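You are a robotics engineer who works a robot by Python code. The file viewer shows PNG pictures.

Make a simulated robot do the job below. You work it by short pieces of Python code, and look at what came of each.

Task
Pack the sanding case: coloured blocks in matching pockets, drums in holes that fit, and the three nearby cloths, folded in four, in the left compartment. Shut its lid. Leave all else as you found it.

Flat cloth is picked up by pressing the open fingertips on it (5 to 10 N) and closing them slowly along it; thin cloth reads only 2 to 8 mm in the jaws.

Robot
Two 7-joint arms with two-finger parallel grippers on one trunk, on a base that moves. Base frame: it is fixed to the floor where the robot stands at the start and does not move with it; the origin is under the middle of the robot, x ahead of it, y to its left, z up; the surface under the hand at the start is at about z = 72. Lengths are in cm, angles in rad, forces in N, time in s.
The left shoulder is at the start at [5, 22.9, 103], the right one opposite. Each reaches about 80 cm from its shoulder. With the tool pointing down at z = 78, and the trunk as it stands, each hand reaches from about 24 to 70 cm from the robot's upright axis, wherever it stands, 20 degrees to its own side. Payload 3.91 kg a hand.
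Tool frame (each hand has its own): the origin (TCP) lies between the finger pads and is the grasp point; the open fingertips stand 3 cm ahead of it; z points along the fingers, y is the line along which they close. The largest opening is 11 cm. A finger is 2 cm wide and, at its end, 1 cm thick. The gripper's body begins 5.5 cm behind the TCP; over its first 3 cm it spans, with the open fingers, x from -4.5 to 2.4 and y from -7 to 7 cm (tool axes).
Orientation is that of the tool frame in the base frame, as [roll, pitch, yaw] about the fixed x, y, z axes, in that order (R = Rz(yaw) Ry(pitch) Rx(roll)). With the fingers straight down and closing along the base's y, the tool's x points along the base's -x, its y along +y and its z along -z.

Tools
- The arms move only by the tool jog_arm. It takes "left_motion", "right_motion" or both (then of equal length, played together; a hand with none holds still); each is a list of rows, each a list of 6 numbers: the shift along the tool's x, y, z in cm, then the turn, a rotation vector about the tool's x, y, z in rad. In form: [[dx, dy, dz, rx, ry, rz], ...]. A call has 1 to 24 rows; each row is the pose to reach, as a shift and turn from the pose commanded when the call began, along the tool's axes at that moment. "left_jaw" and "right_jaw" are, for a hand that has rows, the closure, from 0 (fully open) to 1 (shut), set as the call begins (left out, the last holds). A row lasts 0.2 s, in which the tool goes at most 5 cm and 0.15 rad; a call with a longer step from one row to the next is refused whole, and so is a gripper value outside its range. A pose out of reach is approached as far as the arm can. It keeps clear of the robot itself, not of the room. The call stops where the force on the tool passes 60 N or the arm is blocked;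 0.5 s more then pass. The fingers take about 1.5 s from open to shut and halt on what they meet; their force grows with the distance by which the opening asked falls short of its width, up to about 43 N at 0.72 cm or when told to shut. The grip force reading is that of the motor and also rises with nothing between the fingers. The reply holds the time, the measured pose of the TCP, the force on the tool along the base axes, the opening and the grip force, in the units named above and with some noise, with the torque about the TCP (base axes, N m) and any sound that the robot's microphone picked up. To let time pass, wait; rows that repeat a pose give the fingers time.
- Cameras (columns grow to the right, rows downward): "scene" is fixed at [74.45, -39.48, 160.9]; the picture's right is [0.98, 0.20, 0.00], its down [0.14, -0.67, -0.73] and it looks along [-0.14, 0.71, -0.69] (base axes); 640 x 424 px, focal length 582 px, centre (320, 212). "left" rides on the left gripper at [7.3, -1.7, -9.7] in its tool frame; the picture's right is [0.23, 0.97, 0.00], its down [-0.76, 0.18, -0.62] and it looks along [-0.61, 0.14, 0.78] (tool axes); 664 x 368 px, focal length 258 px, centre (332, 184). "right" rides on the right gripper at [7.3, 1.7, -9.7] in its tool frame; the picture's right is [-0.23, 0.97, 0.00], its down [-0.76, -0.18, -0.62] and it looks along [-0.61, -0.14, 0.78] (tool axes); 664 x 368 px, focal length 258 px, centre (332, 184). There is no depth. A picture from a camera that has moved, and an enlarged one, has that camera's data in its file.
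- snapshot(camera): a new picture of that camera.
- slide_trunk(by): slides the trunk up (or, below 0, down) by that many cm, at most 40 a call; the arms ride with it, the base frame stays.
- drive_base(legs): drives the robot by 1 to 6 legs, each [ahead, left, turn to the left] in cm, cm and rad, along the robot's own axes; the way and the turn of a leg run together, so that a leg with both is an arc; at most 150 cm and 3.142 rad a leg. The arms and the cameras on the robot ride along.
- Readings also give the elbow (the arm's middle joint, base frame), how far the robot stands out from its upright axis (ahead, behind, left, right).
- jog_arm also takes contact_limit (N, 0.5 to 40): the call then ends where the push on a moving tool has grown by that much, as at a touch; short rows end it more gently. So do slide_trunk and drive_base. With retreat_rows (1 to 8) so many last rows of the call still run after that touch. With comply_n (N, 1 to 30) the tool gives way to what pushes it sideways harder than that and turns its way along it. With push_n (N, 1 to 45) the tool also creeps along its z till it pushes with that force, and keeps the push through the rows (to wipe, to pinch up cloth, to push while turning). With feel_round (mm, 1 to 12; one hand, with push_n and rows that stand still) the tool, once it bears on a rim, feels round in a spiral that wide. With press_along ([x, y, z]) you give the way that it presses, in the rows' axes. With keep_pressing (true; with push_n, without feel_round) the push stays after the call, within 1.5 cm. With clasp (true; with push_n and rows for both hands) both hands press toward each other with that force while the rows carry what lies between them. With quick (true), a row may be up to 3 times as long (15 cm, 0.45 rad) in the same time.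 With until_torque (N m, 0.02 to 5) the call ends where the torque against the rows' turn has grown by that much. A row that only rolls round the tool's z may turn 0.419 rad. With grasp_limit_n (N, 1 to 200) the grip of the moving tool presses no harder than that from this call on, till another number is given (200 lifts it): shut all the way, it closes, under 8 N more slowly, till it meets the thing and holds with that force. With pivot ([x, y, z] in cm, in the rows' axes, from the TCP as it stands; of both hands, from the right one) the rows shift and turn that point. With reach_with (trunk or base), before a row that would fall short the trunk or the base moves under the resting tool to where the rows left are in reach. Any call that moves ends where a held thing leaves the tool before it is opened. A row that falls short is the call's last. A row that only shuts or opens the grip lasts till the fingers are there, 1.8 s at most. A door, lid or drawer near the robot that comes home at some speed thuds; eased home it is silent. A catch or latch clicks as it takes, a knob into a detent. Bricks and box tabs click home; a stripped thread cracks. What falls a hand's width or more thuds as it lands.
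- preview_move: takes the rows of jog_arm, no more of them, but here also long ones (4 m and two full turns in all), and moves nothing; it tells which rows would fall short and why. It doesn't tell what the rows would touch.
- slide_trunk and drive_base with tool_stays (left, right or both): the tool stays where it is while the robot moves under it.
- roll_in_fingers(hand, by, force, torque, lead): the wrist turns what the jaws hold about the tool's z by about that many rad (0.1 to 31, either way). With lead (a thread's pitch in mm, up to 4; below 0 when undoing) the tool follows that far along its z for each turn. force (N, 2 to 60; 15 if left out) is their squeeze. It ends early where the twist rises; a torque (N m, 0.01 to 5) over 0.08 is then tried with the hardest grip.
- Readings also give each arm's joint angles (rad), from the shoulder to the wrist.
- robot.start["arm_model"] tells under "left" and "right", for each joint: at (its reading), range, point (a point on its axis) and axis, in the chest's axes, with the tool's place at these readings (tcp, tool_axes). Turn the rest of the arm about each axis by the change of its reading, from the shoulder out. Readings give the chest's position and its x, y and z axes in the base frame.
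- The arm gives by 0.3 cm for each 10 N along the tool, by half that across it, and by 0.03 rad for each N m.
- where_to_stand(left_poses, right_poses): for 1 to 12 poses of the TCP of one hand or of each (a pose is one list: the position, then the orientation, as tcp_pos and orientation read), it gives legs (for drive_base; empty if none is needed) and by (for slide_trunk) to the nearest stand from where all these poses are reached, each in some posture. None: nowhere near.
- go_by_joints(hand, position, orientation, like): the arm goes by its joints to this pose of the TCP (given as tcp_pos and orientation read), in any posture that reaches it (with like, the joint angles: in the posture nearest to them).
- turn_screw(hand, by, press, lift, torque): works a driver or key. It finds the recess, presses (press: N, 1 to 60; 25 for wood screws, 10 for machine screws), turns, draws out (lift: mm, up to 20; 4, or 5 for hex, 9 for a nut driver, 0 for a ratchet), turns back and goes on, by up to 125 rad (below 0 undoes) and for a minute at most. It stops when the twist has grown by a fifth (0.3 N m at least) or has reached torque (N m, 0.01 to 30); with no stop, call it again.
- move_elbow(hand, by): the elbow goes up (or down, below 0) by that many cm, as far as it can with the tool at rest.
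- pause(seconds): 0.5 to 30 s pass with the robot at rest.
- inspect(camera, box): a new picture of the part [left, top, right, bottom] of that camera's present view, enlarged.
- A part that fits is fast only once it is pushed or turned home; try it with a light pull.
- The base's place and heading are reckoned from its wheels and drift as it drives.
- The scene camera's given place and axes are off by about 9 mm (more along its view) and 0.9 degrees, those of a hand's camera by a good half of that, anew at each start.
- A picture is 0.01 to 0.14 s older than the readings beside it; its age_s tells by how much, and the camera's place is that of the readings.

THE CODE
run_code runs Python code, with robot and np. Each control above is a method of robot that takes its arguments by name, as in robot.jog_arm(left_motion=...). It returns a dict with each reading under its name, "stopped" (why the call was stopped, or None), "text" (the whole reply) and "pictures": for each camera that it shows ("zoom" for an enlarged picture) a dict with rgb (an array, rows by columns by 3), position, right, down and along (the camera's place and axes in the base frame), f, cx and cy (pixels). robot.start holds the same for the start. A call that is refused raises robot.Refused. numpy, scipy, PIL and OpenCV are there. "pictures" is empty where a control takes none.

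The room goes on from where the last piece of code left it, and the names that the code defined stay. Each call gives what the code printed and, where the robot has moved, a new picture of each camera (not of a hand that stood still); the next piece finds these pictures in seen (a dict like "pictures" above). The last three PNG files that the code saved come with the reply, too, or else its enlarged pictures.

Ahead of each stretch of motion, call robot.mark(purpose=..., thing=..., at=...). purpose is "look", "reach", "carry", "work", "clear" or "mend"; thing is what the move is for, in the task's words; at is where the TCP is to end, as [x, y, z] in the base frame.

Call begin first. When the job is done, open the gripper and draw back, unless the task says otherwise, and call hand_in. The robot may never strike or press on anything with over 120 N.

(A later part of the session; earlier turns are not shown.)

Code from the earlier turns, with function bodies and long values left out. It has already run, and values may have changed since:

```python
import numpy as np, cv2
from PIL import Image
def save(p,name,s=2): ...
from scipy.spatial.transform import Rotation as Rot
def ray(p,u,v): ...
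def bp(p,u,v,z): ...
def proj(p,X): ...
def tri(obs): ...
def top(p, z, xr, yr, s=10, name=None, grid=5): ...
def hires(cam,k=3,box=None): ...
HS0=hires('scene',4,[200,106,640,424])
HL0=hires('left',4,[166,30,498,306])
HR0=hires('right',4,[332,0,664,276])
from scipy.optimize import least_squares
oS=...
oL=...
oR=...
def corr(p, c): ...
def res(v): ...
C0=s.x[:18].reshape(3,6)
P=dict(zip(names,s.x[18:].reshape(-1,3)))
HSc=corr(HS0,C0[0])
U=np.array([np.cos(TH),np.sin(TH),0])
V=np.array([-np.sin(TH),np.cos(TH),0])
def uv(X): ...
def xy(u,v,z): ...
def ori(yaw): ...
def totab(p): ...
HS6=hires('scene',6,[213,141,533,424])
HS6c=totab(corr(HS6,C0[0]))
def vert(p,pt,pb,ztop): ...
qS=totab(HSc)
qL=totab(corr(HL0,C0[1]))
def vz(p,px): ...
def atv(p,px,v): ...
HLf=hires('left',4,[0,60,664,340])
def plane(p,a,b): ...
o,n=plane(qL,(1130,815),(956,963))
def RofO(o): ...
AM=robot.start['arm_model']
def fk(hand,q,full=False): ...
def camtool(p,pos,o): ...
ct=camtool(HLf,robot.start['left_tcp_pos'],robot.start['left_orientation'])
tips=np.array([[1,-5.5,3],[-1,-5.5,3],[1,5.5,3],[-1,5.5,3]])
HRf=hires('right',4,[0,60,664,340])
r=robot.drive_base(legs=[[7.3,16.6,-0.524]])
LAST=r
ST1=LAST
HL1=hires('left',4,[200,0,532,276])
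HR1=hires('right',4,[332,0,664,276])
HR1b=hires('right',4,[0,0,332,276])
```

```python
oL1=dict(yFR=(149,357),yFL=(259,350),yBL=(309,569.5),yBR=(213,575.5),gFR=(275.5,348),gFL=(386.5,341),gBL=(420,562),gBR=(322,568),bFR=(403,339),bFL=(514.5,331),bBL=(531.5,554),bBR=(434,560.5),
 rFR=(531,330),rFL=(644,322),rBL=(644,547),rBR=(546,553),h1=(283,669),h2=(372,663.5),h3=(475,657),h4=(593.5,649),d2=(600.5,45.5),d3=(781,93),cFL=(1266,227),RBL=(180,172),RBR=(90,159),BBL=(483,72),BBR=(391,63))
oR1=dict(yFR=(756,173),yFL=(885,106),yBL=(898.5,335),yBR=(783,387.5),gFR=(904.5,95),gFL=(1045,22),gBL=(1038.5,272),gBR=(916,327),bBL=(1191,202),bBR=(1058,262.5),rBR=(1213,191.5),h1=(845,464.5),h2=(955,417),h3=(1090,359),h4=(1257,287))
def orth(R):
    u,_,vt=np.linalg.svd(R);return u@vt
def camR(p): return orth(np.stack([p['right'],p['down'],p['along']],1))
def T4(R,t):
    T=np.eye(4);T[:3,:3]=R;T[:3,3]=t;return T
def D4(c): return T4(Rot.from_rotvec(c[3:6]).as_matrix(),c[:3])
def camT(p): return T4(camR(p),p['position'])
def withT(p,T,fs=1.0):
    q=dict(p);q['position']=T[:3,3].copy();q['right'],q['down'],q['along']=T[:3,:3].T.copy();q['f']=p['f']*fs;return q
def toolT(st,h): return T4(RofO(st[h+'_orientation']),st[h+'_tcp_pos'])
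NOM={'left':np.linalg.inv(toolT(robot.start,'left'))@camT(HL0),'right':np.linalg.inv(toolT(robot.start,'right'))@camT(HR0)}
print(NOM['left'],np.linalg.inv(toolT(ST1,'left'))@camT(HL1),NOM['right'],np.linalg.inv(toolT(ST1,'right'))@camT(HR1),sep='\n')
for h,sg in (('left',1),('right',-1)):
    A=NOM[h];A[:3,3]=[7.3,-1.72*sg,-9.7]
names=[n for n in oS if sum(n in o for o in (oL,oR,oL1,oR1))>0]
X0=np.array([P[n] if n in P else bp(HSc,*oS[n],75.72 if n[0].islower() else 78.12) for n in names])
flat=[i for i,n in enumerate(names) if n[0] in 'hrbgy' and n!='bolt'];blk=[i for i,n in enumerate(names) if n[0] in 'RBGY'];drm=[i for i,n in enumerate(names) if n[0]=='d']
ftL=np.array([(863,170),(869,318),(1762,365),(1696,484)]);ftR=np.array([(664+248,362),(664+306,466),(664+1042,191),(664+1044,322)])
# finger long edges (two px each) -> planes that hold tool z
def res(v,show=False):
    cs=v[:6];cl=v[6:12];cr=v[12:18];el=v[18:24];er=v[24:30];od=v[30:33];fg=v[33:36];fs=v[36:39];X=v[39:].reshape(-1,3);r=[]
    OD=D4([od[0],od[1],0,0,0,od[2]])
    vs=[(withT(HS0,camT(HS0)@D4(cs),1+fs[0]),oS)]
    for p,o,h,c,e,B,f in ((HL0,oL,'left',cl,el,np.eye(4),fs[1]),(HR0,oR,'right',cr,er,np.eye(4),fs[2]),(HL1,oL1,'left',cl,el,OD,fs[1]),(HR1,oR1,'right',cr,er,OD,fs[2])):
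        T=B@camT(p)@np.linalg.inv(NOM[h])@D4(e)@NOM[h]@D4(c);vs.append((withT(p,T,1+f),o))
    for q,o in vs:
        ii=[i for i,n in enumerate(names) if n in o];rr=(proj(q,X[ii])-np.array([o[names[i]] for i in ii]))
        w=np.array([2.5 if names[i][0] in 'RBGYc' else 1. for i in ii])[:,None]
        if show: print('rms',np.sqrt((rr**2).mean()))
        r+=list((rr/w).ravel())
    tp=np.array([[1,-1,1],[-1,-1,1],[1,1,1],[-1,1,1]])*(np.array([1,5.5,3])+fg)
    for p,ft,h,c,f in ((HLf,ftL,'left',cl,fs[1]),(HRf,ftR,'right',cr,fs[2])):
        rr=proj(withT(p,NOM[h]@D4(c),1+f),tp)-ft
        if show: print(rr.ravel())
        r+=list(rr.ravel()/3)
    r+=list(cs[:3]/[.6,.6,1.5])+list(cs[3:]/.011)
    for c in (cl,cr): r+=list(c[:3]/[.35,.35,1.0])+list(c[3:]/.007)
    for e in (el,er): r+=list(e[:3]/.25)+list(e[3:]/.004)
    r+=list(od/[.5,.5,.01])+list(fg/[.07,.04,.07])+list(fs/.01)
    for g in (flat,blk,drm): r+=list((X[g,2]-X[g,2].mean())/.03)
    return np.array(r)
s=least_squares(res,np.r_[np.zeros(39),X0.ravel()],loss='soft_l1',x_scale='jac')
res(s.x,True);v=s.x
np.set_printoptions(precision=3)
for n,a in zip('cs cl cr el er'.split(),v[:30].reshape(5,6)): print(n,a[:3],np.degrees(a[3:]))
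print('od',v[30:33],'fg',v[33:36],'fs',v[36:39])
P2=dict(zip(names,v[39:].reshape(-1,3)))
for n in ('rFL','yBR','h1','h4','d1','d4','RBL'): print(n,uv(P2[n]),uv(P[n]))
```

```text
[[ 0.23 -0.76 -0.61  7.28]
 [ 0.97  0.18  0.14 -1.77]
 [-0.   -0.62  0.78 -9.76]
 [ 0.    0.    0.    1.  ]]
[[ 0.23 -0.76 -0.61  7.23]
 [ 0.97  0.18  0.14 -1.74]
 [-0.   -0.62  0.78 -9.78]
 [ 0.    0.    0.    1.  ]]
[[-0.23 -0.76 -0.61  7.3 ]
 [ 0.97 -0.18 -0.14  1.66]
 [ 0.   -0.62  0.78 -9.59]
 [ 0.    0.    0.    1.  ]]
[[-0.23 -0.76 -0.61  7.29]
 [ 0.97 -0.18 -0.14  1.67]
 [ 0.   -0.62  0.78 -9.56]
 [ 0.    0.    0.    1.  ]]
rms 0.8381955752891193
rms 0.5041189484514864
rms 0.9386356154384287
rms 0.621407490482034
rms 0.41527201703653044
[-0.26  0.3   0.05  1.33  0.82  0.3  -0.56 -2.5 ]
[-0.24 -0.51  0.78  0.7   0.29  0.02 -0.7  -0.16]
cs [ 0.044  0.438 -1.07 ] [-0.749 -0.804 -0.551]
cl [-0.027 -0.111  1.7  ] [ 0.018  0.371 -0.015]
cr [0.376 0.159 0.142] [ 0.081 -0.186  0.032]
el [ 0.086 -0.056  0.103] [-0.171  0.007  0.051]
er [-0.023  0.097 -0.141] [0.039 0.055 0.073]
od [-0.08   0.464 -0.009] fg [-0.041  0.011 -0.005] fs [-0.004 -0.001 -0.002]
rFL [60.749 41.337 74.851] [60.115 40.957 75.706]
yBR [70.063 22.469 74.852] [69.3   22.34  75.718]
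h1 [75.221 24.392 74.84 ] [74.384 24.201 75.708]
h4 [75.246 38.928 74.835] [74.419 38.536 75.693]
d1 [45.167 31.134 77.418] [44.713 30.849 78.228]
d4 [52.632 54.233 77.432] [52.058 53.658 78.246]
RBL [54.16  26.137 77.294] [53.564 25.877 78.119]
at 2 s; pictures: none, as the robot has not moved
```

```python
BAv=v.copy()
CAM={'left':NOM['left']@D4(v[6:12]),'right':NOM['right']@D4(v[12:18])}
FS={'scene':1+v[36],'left':1+v[37],'right':1+v[38]}
EE={'left':D4(v[18:24]),'right':D4(v[24:30])}
TAB=T4(np.stack([U,V,[0,0,1]]),np.zeros(3))   # base -> table frame
G=TAB@D4([v[30],v[31],0,0,0,v[32]])           # told -> model
TS=TAB@camT(HS0)@D4(v[:6])
def scenecam(p): return withT(p,TS,FS['scene'])
ZF=np.mean([P2[names[i]][2] for i in flat]);ZB=np.mean([P2[names[i]][2] for i in blk]);ZD=np.mean([P2[names[i]][2] for i in drm]);print(ZF,ZB,ZD)
q6=scenecam(HS6)
def conv(u_,v_,zo,zn): return bp(q6,*proj(HS6c,[u_,v_,zo]),zn)
POCK={k:conv(*c,75.72,ZF) for k,c in dict(red=(64.65,38.80),blue=(64.64,33.99),green=(64.62,29.18),yellow=(64.60,24.38)).items()}
HOLE={k:conv(*c,75.72,ZF) for k,c in {4:(74.45,38.55),3:(74.44,33.10),2:(74.42,28.35),1:(74.40,24.19)}.items()}
BLK={k:conv(*c,78.15,ZB) for k,c in dict(red=(49.46,25.49),blue=(47.48,35.07),yellow=(45.79,46.21),green=(45.03,57.09)).items()}
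BYAW=dict(red=-13.4,blue=-9.85,yellow=78.5,green=109.6)
DRM={i:uv(P2['d%d'%i]) for i in (1,2,3,4)}
print(POCK,HOLE,BLK,DRM,sep='\n')
top(q6,ZF,(58,82),(20,45),45,'a.png',1);top(q6,ZB,(41,57),(22,64),35,'b.png',1)
```

```text
74.85048280456337 77.29695684173336 77.41918248810205
{'red': array([65.377, 39.182, 74.85 ]), 'blue': array([65.363, 34.308, 74.85 ]), 'green': array([65.34 , 29.435, 74.85 ]), 'yellow': array([65.317, 24.573, 74.85 ])}
{4: array([75.305, 38.923, 74.85 ]), 3: array([75.29 , 33.401, 74.85 ]), 2: array([75.266, 28.59 , 74.85 ]), 1: array([75.242, 24.378, 74.85 ])}
{'red': array([49.973, 25.713, 77.297]), 'blue': array([47.968, 35.422, 77.297]), 'yellow': array([46.256, 46.719, 77.297]), 'green': array([45.486, 57.758, 77.297])}
{1: array([45.167, 31.134, 77.418]), 2: array([51.753, 39.778, 77.419]), 3: array([53.412, 45.326, 77.408]), 4: array([52.632, 54.233, 77.432])}
at 2 s; pictures: a.png, b.png
```

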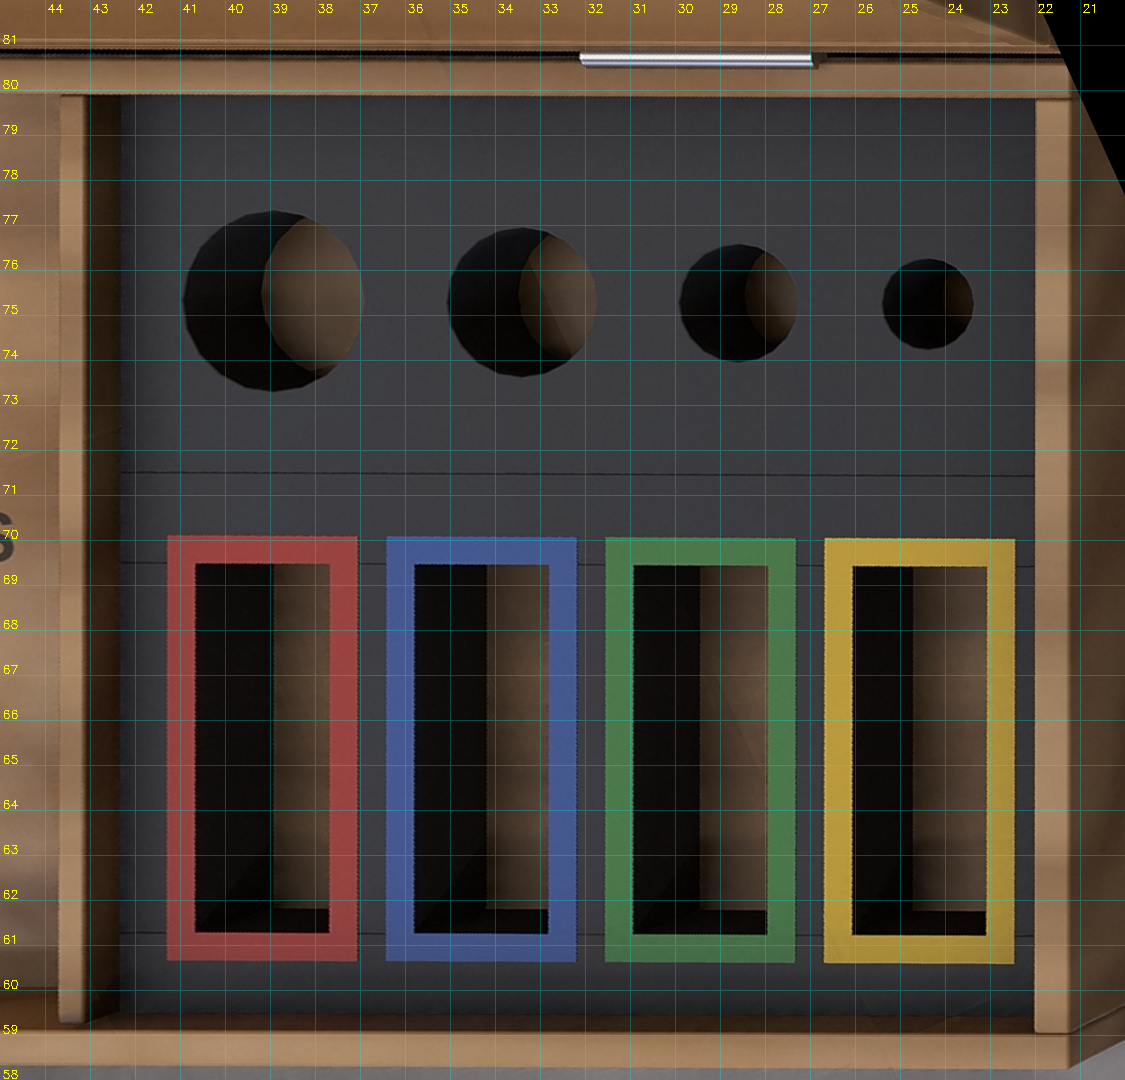

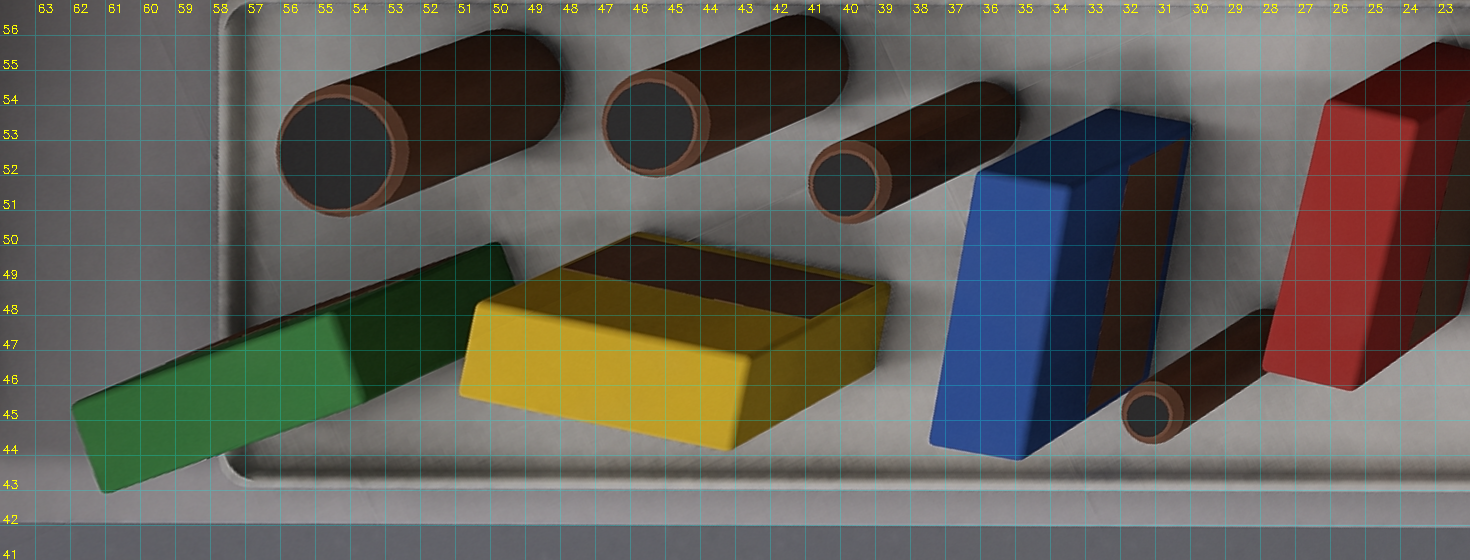

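```python
from scipy.spatial.transform import Slerp
from scipy.ndimage import map_coordinates, gaussian_filter
inv=np.linalg.inv
DP={'left':np.zeros(3),'right':np.zeros(3)};DR={'left':np.eye(3),'right':np.eye(3)}
def t2m(T,h):
    M=G@T@EE[h];return T4(DR[h]@M[:3,:3],M[:3,3]+DP[h])
def m2t(M,h): return inv(G)@T4(DR[h].T@M[:3,:3],M[:3,3]-DP[h])@inv(EE[h])
def cur(h): return t2m(toolT(LAST,h),h)
RD=np.diag([-1.,1,-1])
def Rdown(yaw,pitch=0,roll=0):
    # yaw about z; pitch>0: fingertips swing ahead (tool -x side); roll>0: fingertips swing to tool +y
    return Rot.from_euler('z',yaw,degrees=True).as_matrix()@Rot.from_euler('y',-pitch,degrees=True).as_matrix()@Rot.from_euler('x',roll,degrees=True).as_matrix()@RD
def pose(u,v,z,yaw=0,pitch=0,roll=0): return T4(Rdown(yaw,pitch,roll),[u,v,z])
def yawof(M): return np.degrees(np.arctan2(-M[0,1],M[1,1]))
def interp(A,B,t):
    rv=Rot.from_matrix(A[:3,:3].T@B[:3,:3]).as_rotvec()
    return T4(A[:3,:3]@Rot.from_rotvec(rv*t).as_matrix(),A[:3,3]*(1-t)+B[:3,3]*t)
def dist(A,B): return np.linalg.norm(A[:3,3]-B[:3,3]),np.linalg.norm(Rot.from_matrix(A[:3,:3].T@B[:3,:3]).as_rotvec())
def dense(W,rad):
    out=[W[0]];start=W[0]
    for i in range(1,len(W)):
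        if i<len(W)-1 and rad>0:
            l1=max(dist(W[i-1],W[i])[0],1e-6);l2=max(dist(W[i],W[i+1])[0],1e-6)
            a=interp(W[i],W[i-1],min(.5,rad/l1));b=interp(W[i],W[i+1],min(.5,rad/l2))
            out+=[interp(start,a,t) for t in np.linspace(0,1,21)[1:]]
            out+=[interp(interp(a,W[i],t),interp(W[i],b,t),t) for t in np.linspace(0,1,13)[1:]];start=b
        else:
            out+=[interp(start,W[i],t) for t in np.linspace(0,1,21)[1:]];start=W[i]
    return out
def cost(D,vm,wm):
    return np.r_[0,np.cumsum([max(d/vm,a/wm)+1e-9 for d,a in (dist(D[i],D[i+1]) for i in range(len(D)-1))])]
def sample(D,c,n,ease=True):
    w=np.ones(n)
    if ease and n>=4: w[0]=.6;w[-1]=.4;w[-2]=.8
    ts=np.cumsum(w)/w.sum()*c[-1];out=[]
    for t in ts:
        i=min(max(np.searchsorted(c,t)-1,0),len(D)-2);out.append(interp(D[i],D[i+1],min(1,(t-c[i])/(c[i+1]-c[i]))))
    return out
def rowsof(h,Ms):
    T0=toolT(LAST,h);out=[]
    for M in Ms:
        d=inv(T0)@m2t(M,h);out.append([round(float(x),4) for x in np.r_[d[:3,3],Rot.from_matrix(d[:3,:3]).as_rotvec()]])
    return out
def plan(paths,vm=4.2,wm=.135,rad=3,n=None,hold=0,pre=0):
    DD={h:dense([cur(h)]+list(W),rad) for h,W in paths.items()};cc={h:cost(D,vm,wm) for h,D in DD.items()}
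    m=max(c[-1] for c in cc.values())
    if n is None: n=max(1,int(np.ceil(m+(1.2 if m>3 else 0))))
    out={}
    for h in DD:
        Ms=sample(DD[h],cc[h],n);out[h]=[cur(h)]*pre+Ms+[Ms[-1]]*hold
    return out
def report(r,hands=('left','right')):
    for h in hands:
        M=cur(h);print(h,'pos',np.round(M[:3,3],2),'yaw %.1f'%yawof(M),'z',np.round(M[:3,2],3),'F',r[h+'_wrist_force'],'gap',r[h+'_finger_gap'],'grip',r[h+'_grip_force'],'q',np.round(r[h+'_joint angles'],2))
    extra=[l for l in r['text'].split('\n') if not l.startswith(('left_','right_','trunk travel','robot x','stands out','chest '))]
    print(' |',' '.join(extra),'| stopped:',r['stopped'])
def run(Ms,gap=None,quiet=False,**kw):
    global LAST
    n=len(next(iter(Ms.values())));k=int(np.ceil(n/24));sz=int(np.ceil(n/k))
    for i in range(0,n,sz):
        a=dict(kw)
        for h in Ms:
            a[h+'_motion']=rowsof(h,Ms[h][i:i+sz])
            if gap and h in gap and i==0: a[h+'_jaw']=float(np.clip(1-gap[h]/11,0,1))
        r=robot.jog_arm(**a);LAST=r
        if r['stopped']: break
    if not quiet: report(r,list(Ms))
    return r
def go(h,W,gap=None,vm=4.2,wm=.135,rad=3,n=None,hold=0,pre=0,quiet=False,**kw):
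    return run(plan({h:W},vm,wm,rad,n,hold,pre),None if gap is None else {h:gap},quiet,**kw)
def prev(paths):
    a={h+'_motion':rowsof(h,W) for h,W in paths.items()};print(robot.preview_move(**a)['text'])
def mark(purpose,thing,M,h='left'):
    p=m2t(M,h)[:3,3] if np.ndim(M)==2 else (inv(G)@np.r_[M,1])[:3]
    robot.mark(purpose=purpose,thing=thing,at=[round(float(x),1) for x in p])
def handcam(p,h): return withT(p,t2m(camT(p)@inv(NOM[h]),h)@CAM[h],FS[h])
def toolcam(p,h): return withT(p,CAM[h],FS[h])
b=BLK['red'];W=[pose(b[0],b[1],ZB+6,BYAW['red'])]
g=BLK['green'];y=BLK['yellow']
prev({'left':W+[pose(b[0],b[1],ZB+.8,BYAW['red']),pose(*POCK['red'][:2],83,0),pose(*HOLE[1][:2],83,0),pose(*HOLE[1][:2],78,0),pose(y[0],y[1],84,78),pose(g[0],g[1],78,110)]})
mark('reach','red block',pose(b[0],b[1],ZB+.9,BYAW['red']))
r=go('left',W,gap=5)
```

```text
left hand would fall short: row 4, 5, 6 (row 4: joint 1, 2 at its end (1 is at the shoulder); short by 5.3 cm and 0.0 rad; another posture of the arm reaches the last pose; with reach_with the robot looks for a place from which the rows are in reach)
left pos [49.99 25.74 83.26] yaw -13.7 z [-0.004  0.    -1.   ] F [0.2, -0.1, 0.0] gap 4.99 grip 0.1 q [-0.82  2.37  0.64  2.16  1.86 -1.02  1.13]
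 | time_s: 4.4 left joints allow a turn about the tool's z of: [4.189, -1.92] | stopped: None
at 4 s; pictures: scene, left
```

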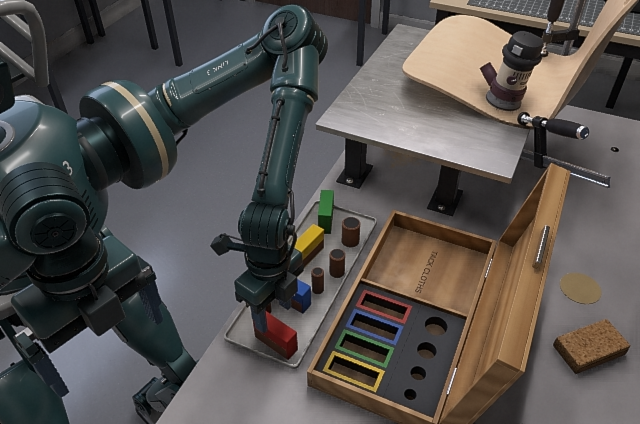

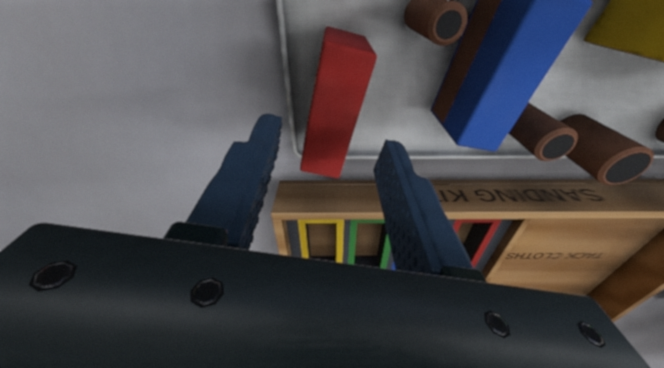

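```python
CYAW=np.degrees(np.arctan2(POCK['yellow'][0]-POCK['red'][0],POCK['red'][1]-POCK['yellow'][1]));print('case yaw',CYAW)
def rect(c,L,W,yaw):
    a=np.radians(yaw);e1=np.array([np.cos(a),np.sin(a),0]);e2=np.array([-np.sin(a),np.cos(a),0])
    return np.array([c+e1*L/2*i+e2*W/2*j for i,j in ((1,1),(-1,1),(-1,-1),(1,-1))])
def circ(c,r,n=40): 
    t=np.linspace(0,2*np.pi,n,endpoint=False);return c+r*np.stack([np.cos(t),np.sin(t),0*t],1)
HD={1:2.02,2:2.63,3:3.32,4:4.02};DD_={1:1.73,2:2.34,3:3.03,4:3.73};CORE={1:1.2,2:1.8,3:2.5,4:3.2}
ONTRAY={'red','blue','yellow','green',1,2,3,4}
def outlines():
    o=[]
    for k,c in POCK.items(): o+=[rect(c,9.44,4.24,CYAW),rect(c,8.21,2.99,CYAW)]
    for k,c in HOLE.items(): o.append(circ(c,HD[k]/2))
    for k,c in BLK.items():
        if k in ONTRAY: o.append(rect(c,7.93,2.72,BYAW[k]))
    for k,c in DRM.items():
        if k in ONTRAY: o.append(circ(c,CORE[k]/2))
    return o
def overlay(q,name,extra=(),base=True,crop=None):
    im=q['rgb'].copy()
    for col,L in (((0,255,255),outlines() if base else []),((255,0,255),extra)):
        for o in L:
            o=np.asarray(o)
            if ((o-q['position'])@q['along']).min()<1: continue
            cv2.polylines(im,[np.round((proj(q,o)-.5)*8).astype(np.int32)],True,col,1,cv2.LINE_AA,3)
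    if crop: im=im[crop[1]:crop[3],crop[0]:crop[2]]
    Image.fromarray(im).save(name)
H=hires('left',3,[221,0,664,245]);q=handcam(H,'left');overlay(q,'a.png')
```

```text
case yaw -0.23413857177994726
at 4 s; pictures: a.png
```

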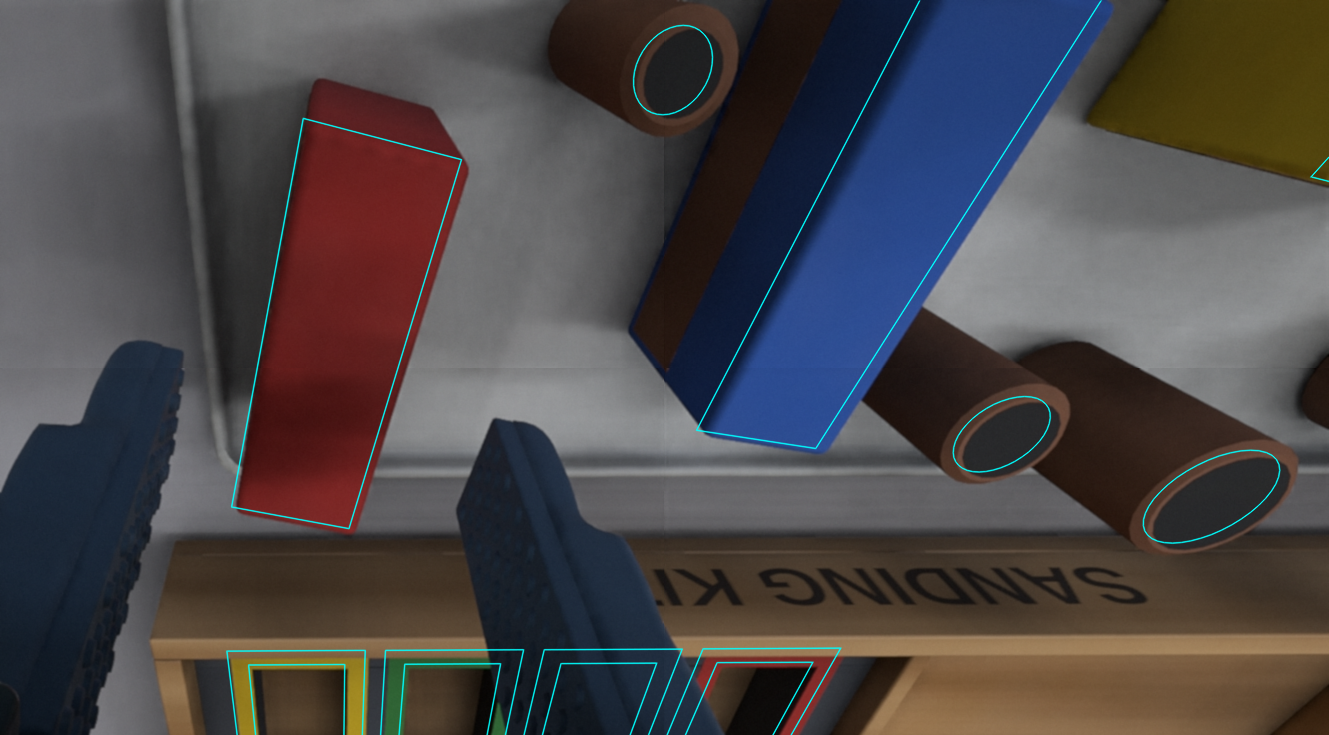

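```python
HUE=dict(red=(0,12),blue=(112,14),green=(63,18),yellow=(24,7))
def ishue(px,k):
    hsv=cv2.cvtColor(np.clip(px,0,255).astype(np.uint8).reshape(-1,1,3),cv2.COLOR_RGB2HSV).reshape(-1,3).astype(float)
    h0,w=HUE[k];d=np.abs((hsv[:,0]-h0+90)%180-90)
    if k=='red': d=np.where(hsv[:,0]<90,d*2.2,d)
    return (d<w)&(hsv[:,1]>80)&(hsv[:,2]>(70 if k!='yellow' else 95))
FILLED=set()
def edgepts():
    E=[]
    for k,c in POCK.items():
        for L,Wd,sg in ((9.44,4.24,1),(8.21,2.99,-1)):
            R=rect(c,L,Wd,CYAW)
            for i in range(4):
                if i==1 and sg==1: continue
                a,b=R[i],R[(i+1)%4];n=int(np.linalg.norm(b-a)/.3)
                for t in np.linspace(0,1,n+2)[1:-1]:
                    X=a+(b-a)*t;tg=(b-a)/np.linalg.norm(b-a);nn=np.array([tg[1],-tg[0],0])*sg
                    if k in FILLED and sg==-1: continue
                    E.append((X,tg,nn,k))
    for k,c in DRM.items():
        if k in ONTRAY:
            for t in np.linspace(0,2*np.pi,30,endpoint=False):
                nn=np.array([np.cos(t),np.sin(t),0]);E.append((c+nn*CORE[k]/2,np.array([-nn[1],nn[0],0]),nn,'core'))
    for k,c in HOLE.items():
        if k not in FILLED:
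            for t in np.linspace(0,2*np.pi,30,endpoint=False):
                nn=np.array([np.cos(t),np.sin(t),0]);E.append((c+nn*HD[k]/2,np.array([-nn[1],nn[0],0]),nn,'hole'))
    return E
def search(q,E,wcm):
    im=gaussian_filter(q['rgb'].astype(float),(1,1,0));Hh,Ww=im.shape[:2];out=[]
    for X,tg,nn,k in E:
        if (X-q['position'])@q['along']<2: continue
        p0=proj(q,X);t2=proj(q,X+tg*.05)-p0;t2/=np.linalg.norm(t2);n2=np.array([t2[1],-t2[0]]);sc=(proj(q,X+nn*.05)-p0)@n2/.05
        if sc<0: n2=-n2;sc=-sc
        w=max(4,wcm*sc);s_=np.arange(-w-4,w+4.01,.5);pp=p0+s_[:,None]*n2-.5
        if pp.min()<1 or pp[:,0].max()>Ww-2 or pp[:,1].max()>Hh-2: continue
        pr=np.stack([map_coordinates(im[...,c],[pp[:,1],pp[:,0]],order=1) for c in range(3)],1)
        g=np.zeros(len(s_));g[2:-2]=np.linalg.norm(pr[4:]-pr[:-4],axis=1)
        ins=np.roll(pr,6,0);ou=np.roll(pr,-6,0)
        if k in HUE: ok=ishue(ins,k)&~ishue(ou,k)&(ou.max(1)-ou.min(1)<(28 if True else 0))
        elif k=='core': ok=(np.ptp(ins,axis=1)<12)&(ins.max(1)<80)&(ou[:,0]-ou[:,2]>22)
        else: ok=(np.ptp(ou,axis=1)<18)&(ou[:,2]>=ou[:,0]-2)&(ou.max(1)<100)&((ou.sum(1)-ins.sum(1)>18)|(ins[:,0]-ins[:,2]>12))
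        g=g*ok;g[:7]=0;g[-7:]=0;i=np.argmax(g)
        if g[i]<6: continue
        j=slice(max(i-3,0),i+4);gg=np.linalg.norm(np.gradient(pr,axis=0),axis=1)[j]**2
        out.append((X,p0+n2*(s_[j]@gg/gg.sum()),n2,k))
    return out
def localize(H,h,apply=True,ws=(.45,.2,.1),srot=.005,E=None):
    M0=t2m(camT(H)@inv(NOM[h]),h);E=E or edgepts();x=np.zeros(6)
    def mk(x): return withT(H,T4(Rot.from_rotvec(x[3:]).as_matrix()@M0[:3,:3],M0[:3,3]+x[:3])@CAM[h],FS[h])
    for w in ws:
        o=search(mk(x),E,w);X=np.array([a[0] for a in o]);pt=np.array([a[1] for a in o]);nn=np.array([a[2] for a in o])
        f=lambda x: np.r_[((proj(mk(x),X)-pt)*nn).sum(1)/1.5,x[:3]/.15,x[3:]/srot*2]
        s=least_squares(f,x,loss='cauchy',x_scale=[1,1,1,.05,.05,.05]);x=s.x
    rr=s.fun[:-6]*1.5
    from collections import Counter
    print('localize: shift',np.round(x[:3],3),'rot deg',np.round(np.degrees(x[3:]),2),'n',dict(Counter(a[3] for a in o)),'med px %.2f'%np.median(np.abs(rr)))
    if apply: DP[h]=DP[h]+x[:3];DR[h]=Rot.from_rotvec(x[3:]).as_matrix()@DR[h]
    return mk(x)
q=localize(H,'left');overlay(q,'a.png');print(DP)
```

```text
localize: shift [-0.029 -0.105 -0.137] rot deg [-0.1   0.    0.09] n {'red': 36, 'blue': 1, 'green': 36, 'yellow': 48, 'core': 90} med px 0.30
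{'left': array([-0.029, -0.105, -0.137]), 'right': array([0., 0., 0.])}
at 4 s; pictures: a.png
```

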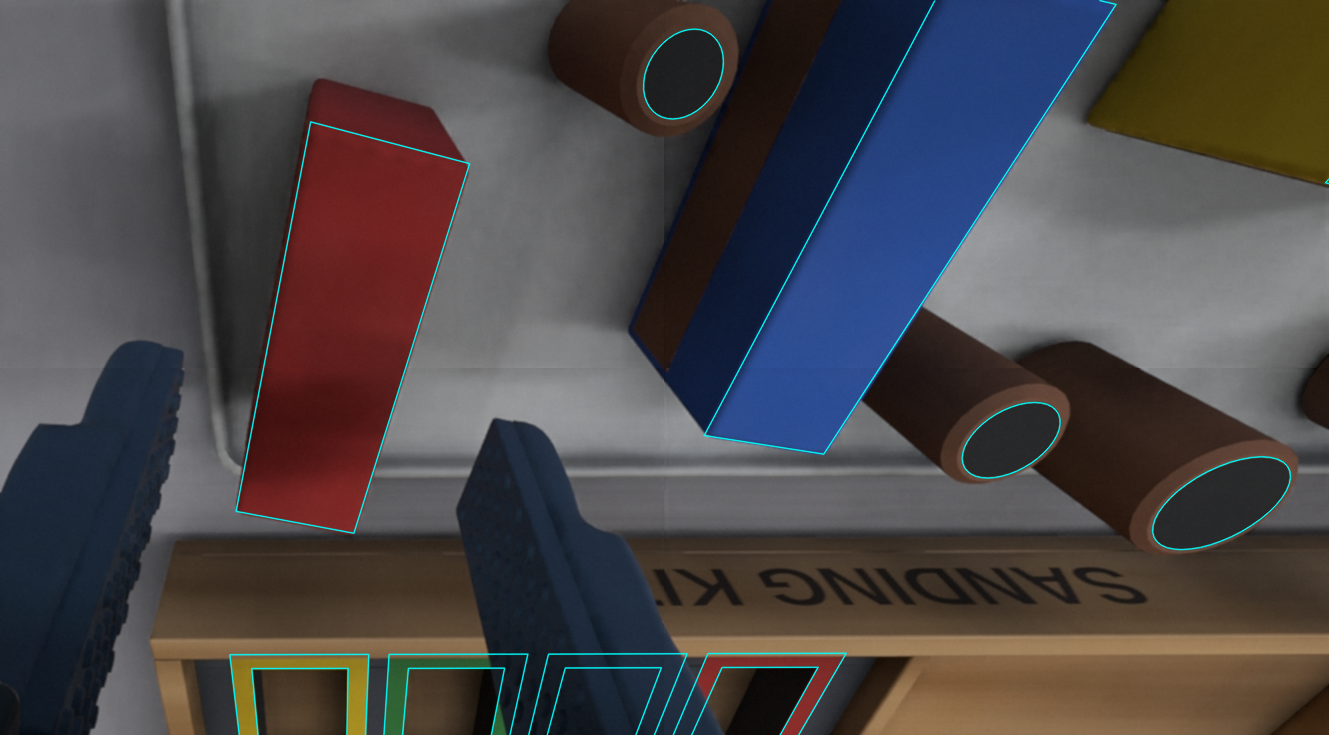

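```python
GZ=0.9
def shut(h,force=20,n=1,quiet=False,**kw):
    global LAST
    LAST=robot.jog_arm(**{h+'_motion':[[0]*6]*n,h+'_jaw':1.0},grasp_limit_n=force,**kw)
    if not quiet: report(LAST,[h])
    return LAST
b=BLK['red']
go('left',[pose(b[0],b[1],ZB+GZ,BYAW['red'])],vm=2.0)
shut('left',20)
assert 2.2<LAST['left_finger_gap']<3.0
ONTRAY.discard('red')
p=POCK['red'];HB=5.4
mark('carry','red block',pose(p[0],p[1],78.55,CYAW))
go('left',[pose(b[0],b[1],ZB+GZ+7,BYAW['red']),pose(p[0],p[1],ZB+GZ+7,CYAW),pose(p[0],p[1],ZF+1.0+HB+GZ,CYAW)],vm=3.5,rad=2.5)
H=hires('left',3,[111,0,554,245]);q=localize(H,'left')
def held_box(M,dx=0,dy=0,dz=GZ,L=7.93,W=2.72,Hh=HB,yaw=0):
    t=rect(np.array([dx,dy,dz]),L,W,yaw);b_=t+[0,0,Hh];f=lambda X: X@M[:3,:3].T+M[:3,3]
    return [f(t),f(b_[[0,3]]),f(np.array([t[0],b_[0]])),f(np.array([t[3],b_[3]]))]
overlay(q,'a.png',held_box(t2m(camT(H)@inv(NOM['left']),'left')));print(cur('left')[:3,3],p)
```

```text
left pos [49.98 25.75 78.23] yaw -13.1 z [ 0.004  0.002 -1.   ] F [-0.2, -0.4, 0.1] gap 4.99 grip 0.1 q [-0.93  2.42  0.58  2.15  1.73 -0.9   1.22]
 | time_s: 5.5 left joints allow a turn about the tool's z of: [4.189, -1.745] | stopped: None
left pos [49.99 25.74 78.24] yaw -13.1 z [ 0.004  0.002 -1.   ] F [0.0, -0.2, -0.1] gap 2.73 grip 16.4 q [-0.93  2.42  0.58  2.15  1.73 -0.9   1.22]
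 | time_s: 7.2 left joints allow a turn about the tool's z of: [4.189, -1.745] | stopped: None
left pos [65.37 39.21 82.14] yaw -0.2 z [-0.004 -0.002 -1.   ] F [0.2, -0.1, -0.5] gap 2.73 grip 20.6 q [-0.91  2.2   0.54  1.58  1.98 -1.13  0.65]
 | time_s: 9.8 left joints allow a turn about the tool's z of: [3.665, -2.618] | stopped: None
localize: shift [ 0.092 -0.039  0.142] rot deg [-0.09 -0.19 -0.13] n {'red': 30, 'blue': 129, 'green': 127, 'yellow': 29, 'hole': 73} med px 0.25
[65.46  39.173 82.282] [65.377 39.182 74.85 ]
at 10 s; pictures: scene, left, a.png
```

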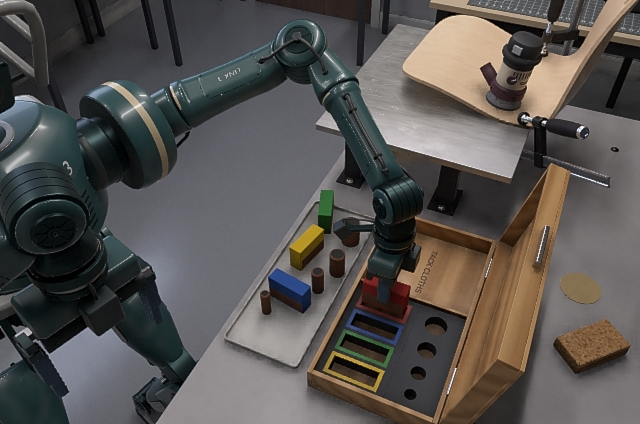

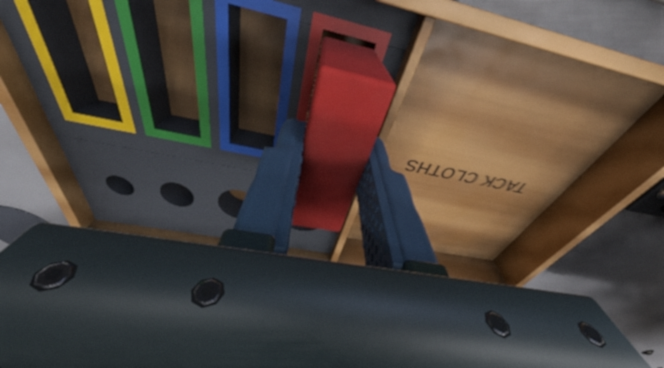

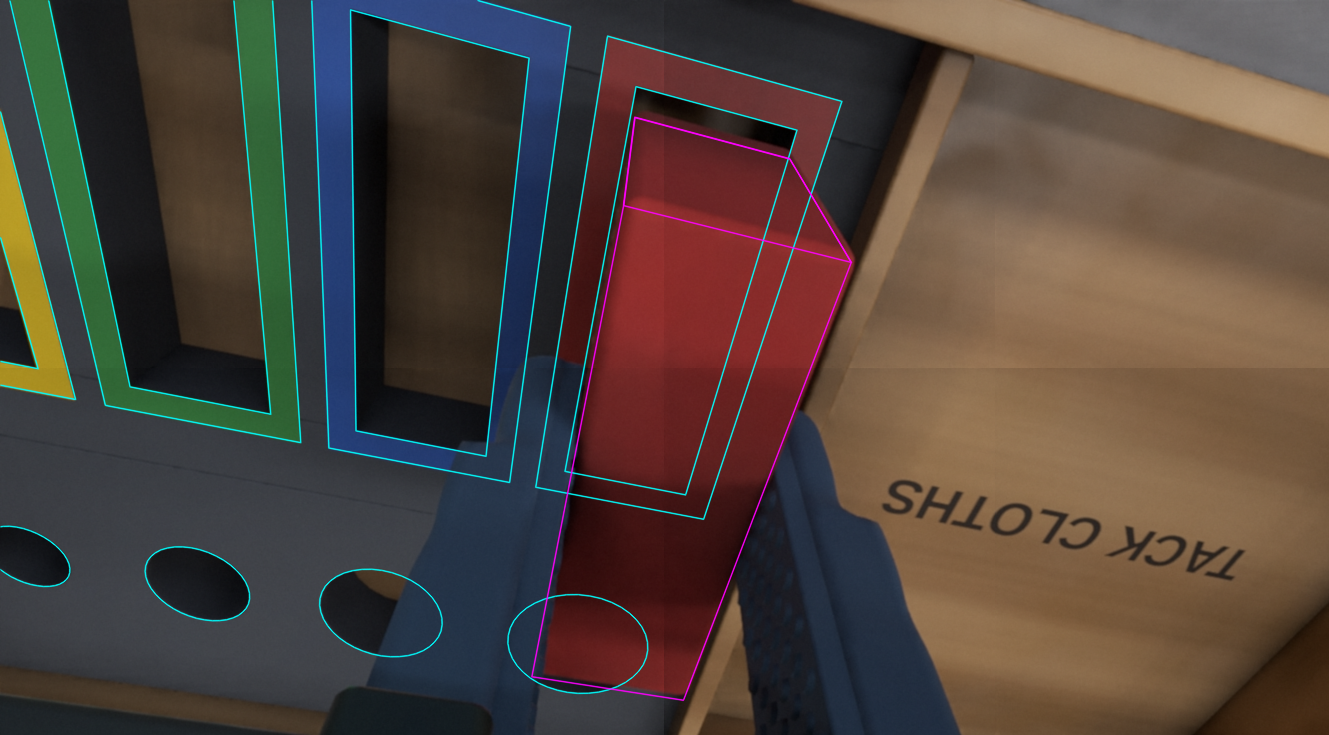

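```python
go('left',[pose(p[0]+.1,p[1]-.03,81.5,CYAW),pose(p[0]+.1,p[1]-.03,78.3,CYAW)],vm=.8,rad=.3,contact_limit=5)
```

```text
left pos [65.46 39.13 78.89] yaw -0.2 z [ 0.001  0.    -1.   ] F [-0.6, 0.5, 0.1] gap 2.73 grip 21.5 q [-0.99  2.22  0.54  1.57  1.96 -1.05  0.66]
 | time_s: 12.1 left joints allow a turn about the tool's z of: [3.665, -2.618] stopped in row 7 (left hand): the force on the tool changed by as much as was asked; the commanded pose now lies on the row's line, as far along as the tool got | stopped: stopped in row 7 (left hand): the force on the tool changed by as much as was asked; the commanded pose now lies on the row's line, as far along as the tool got
at 12 s; pictures: scene, left
```

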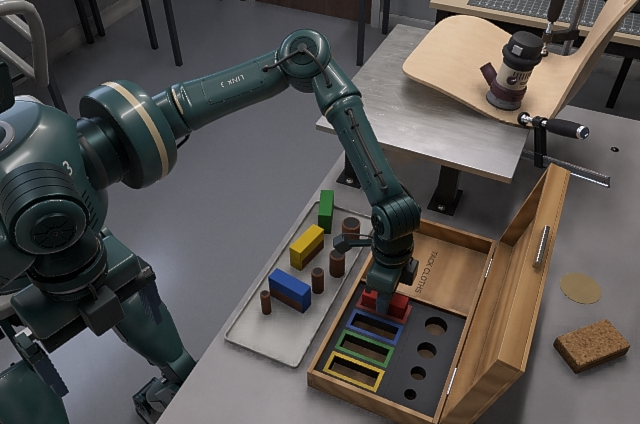

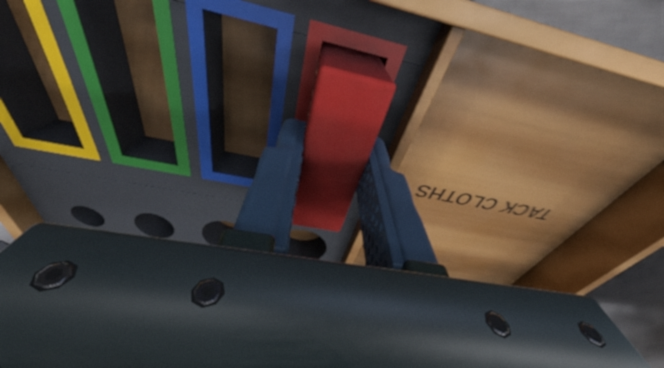

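```python
def report(r,hands=('left','right')):
    for h in hands:
        M=cur(h);print(h,'pos',np.round(M[:3,3],2),'yaw %.1f'%yawof(M),'z',np.round(M[:3,2],3),'F',r[h+'_wrist_force'],'gap',r[h+'_finger_gap'],'grip',r[h+'_grip_force'],'q',np.round(r[h+'_joint angles'],2))
    extra=[l[:110] for l in r['text'].split('\n') if not l.startswith(('left_','right_','trunk travel','robot x','stands out','chest ','left joints','right joints'))]
    print('   |',' '.join(extra))
def opento(h,gap,quiet=True):
    global LAST
    LAST=robot.jog_arm(**{h+'_motion':[[0]*6],h+'_jaw':1-gap/11})
    if not quiet: report(LAST,[h])
def up(h,dz):
    M=cur(h);M[2,3]+=dz;return M
def atz(M,z):
    M=M.copy();M[2,3]=z;return M
mark('clear','red block',up('left',4))
opento('left',4.0);FILLED.add('red')
b=BLK['blue'];mark('reach','blue block',pose(b[0],b[1],ZB+GZ,BYAW['blue']))
go('left',[atz(cur('left'),84),pose(b[0],b[1],84,BYAW['blue']),pose(b[0],b[1],ZB+4.5,BYAW['blue'])],rad=2,vm=3.8)
H=hires('left',3,[111,0,554,245]);q=localize(H,'left');overlay(q,'a.png');print(cur('left')[:3,3],b)
```

```text
left pos [47.97 35.5  81.68] yaw -9.7 z [-0.003  0.002 -1.   ] F [0.1, -0.1, -0.1] gap 4.03 grip 0.1 q [-0.57  2.    0.34  2.31  1.67 -1.14  1.04]
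   | time_s: 14.6
localize: shift [-0.066  0.152 -0.107] rot deg [-0.01 -0.    0.24] n {'core': 60} med px 0.28
[47.901 35.65  81.574] [47.968 35.422 77.297]
at 15 s; pictures: scene, left, a.png
```

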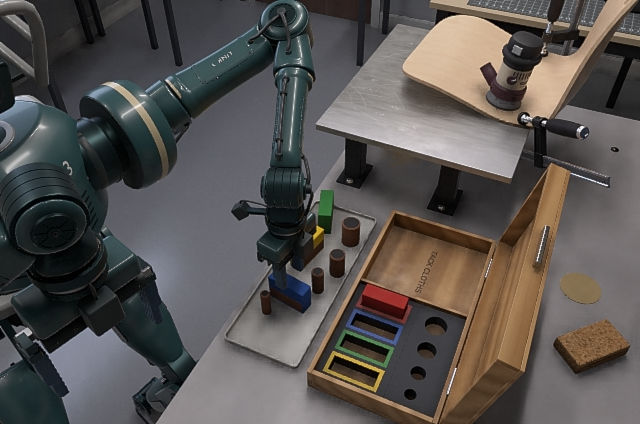

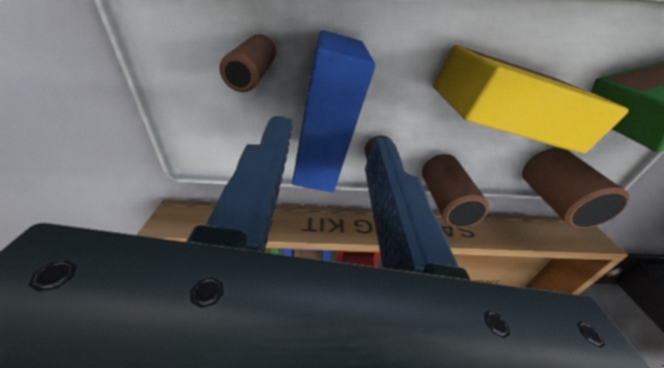

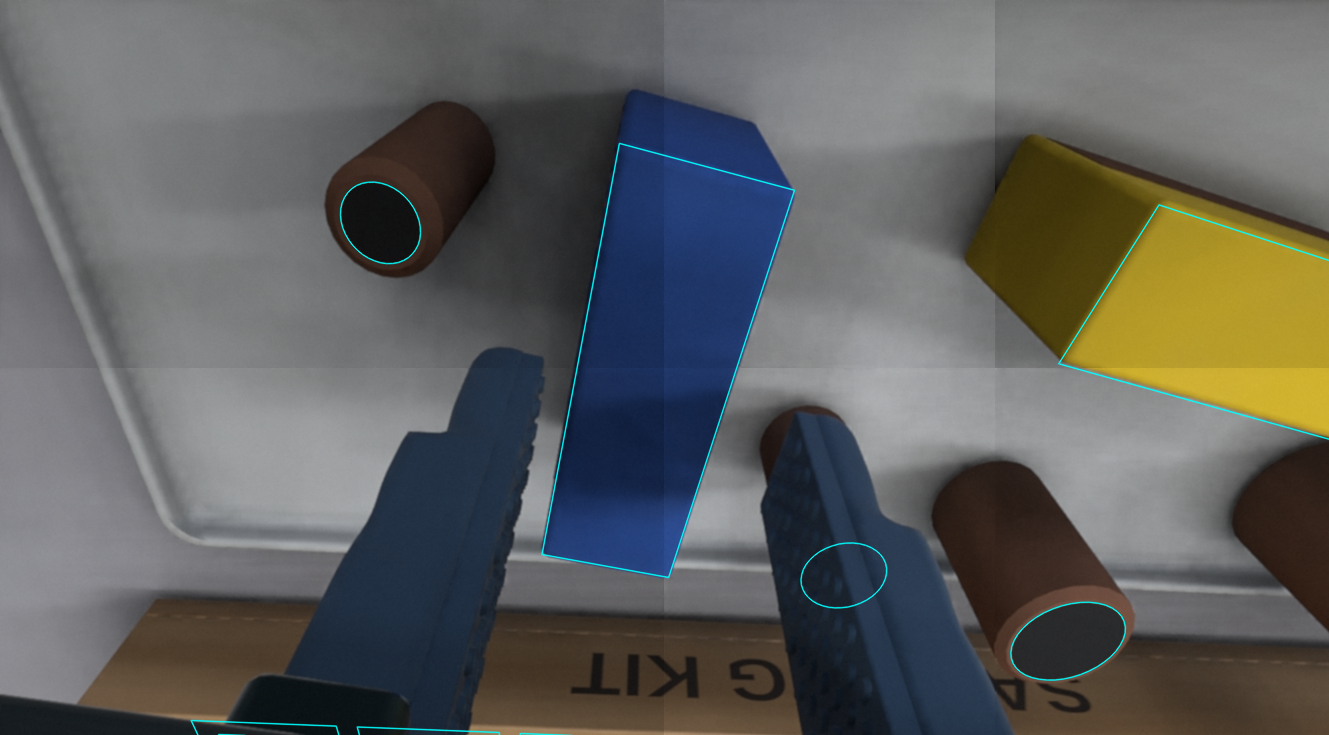

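```python
def pick_block(k,mid=()):
    global H,q,p
    b=BLK[k]
    go('left',[pose(b[0],b[1],ZB+GZ,BYAW[k])],vm=1.6)
    shut('left',20)
    assert 2.2<LAST['left_finger_gap']<3.0
    ONTRAY.discard(k);p=POCK[k]
    mark('carry',k+' block',pose(p[0],p[1],78.8,CYAW))
    go('left',[pose(b[0],b[1],ZB+GZ+7.3,BYAW[k]),*mid,pose(p[0],p[1],ZB+GZ+7.3,CYAW),pose(p[0],p[1],ZF+1.0+HB+GZ,CYAW)],vm=3.5,rad=2)
    H=hires('left',3,[111,0,554,245]);q=localize(H,'left')
    overlay(q,'a.png',held_box(t2m(camT(H)@inv(NOM['left']),'left')));print(cur('left')[:3,3],p)
pick_block('blue')
```

```text
left pos [47.95 35.41 78.22] yaw -10.0 z [ 0.001 -0.006 -1.   ] F [-0.1, 0.3, 0.0] gap 4.03 grip 0.0 q [-0.7   2.03  0.33  2.29  1.58 -1.03  1.08]
   | time_s: 15.6
left pos [47.96 35.41 78.25] yaw -10.0 z [ 0.001 -0.006 -1.   ] F [-0.1, -0.1, -0.1] gap 2.73 grip 20.5 q [-0.7   2.03  0.34  2.29  1.58 -1.03  1.08]
   | time_s: 17.0
left pos [65.43 34.29 82.2 ] yaw -0.3 z [ 0.005  0.006 -1.   ] F [0.0, -0.2, -0.7] gap 2.73 grip 20.6 q [-0.96  2.33  0.58  1.58  2.02 -1.1   0.75]
   | time_s: 19.2
localize: shift [ 0.037 -0.185  0.078] rot deg [ 0.03  0.03 -0.25] n {'red': 6, 'blue': 36, 'green': 102, 'yellow': 107, 'hole': 59} med px 0.28
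[65.464 34.107 82.281] [65.363 34.308 74.85 ]
at 19 s; pictures: scene, left, a.png
```

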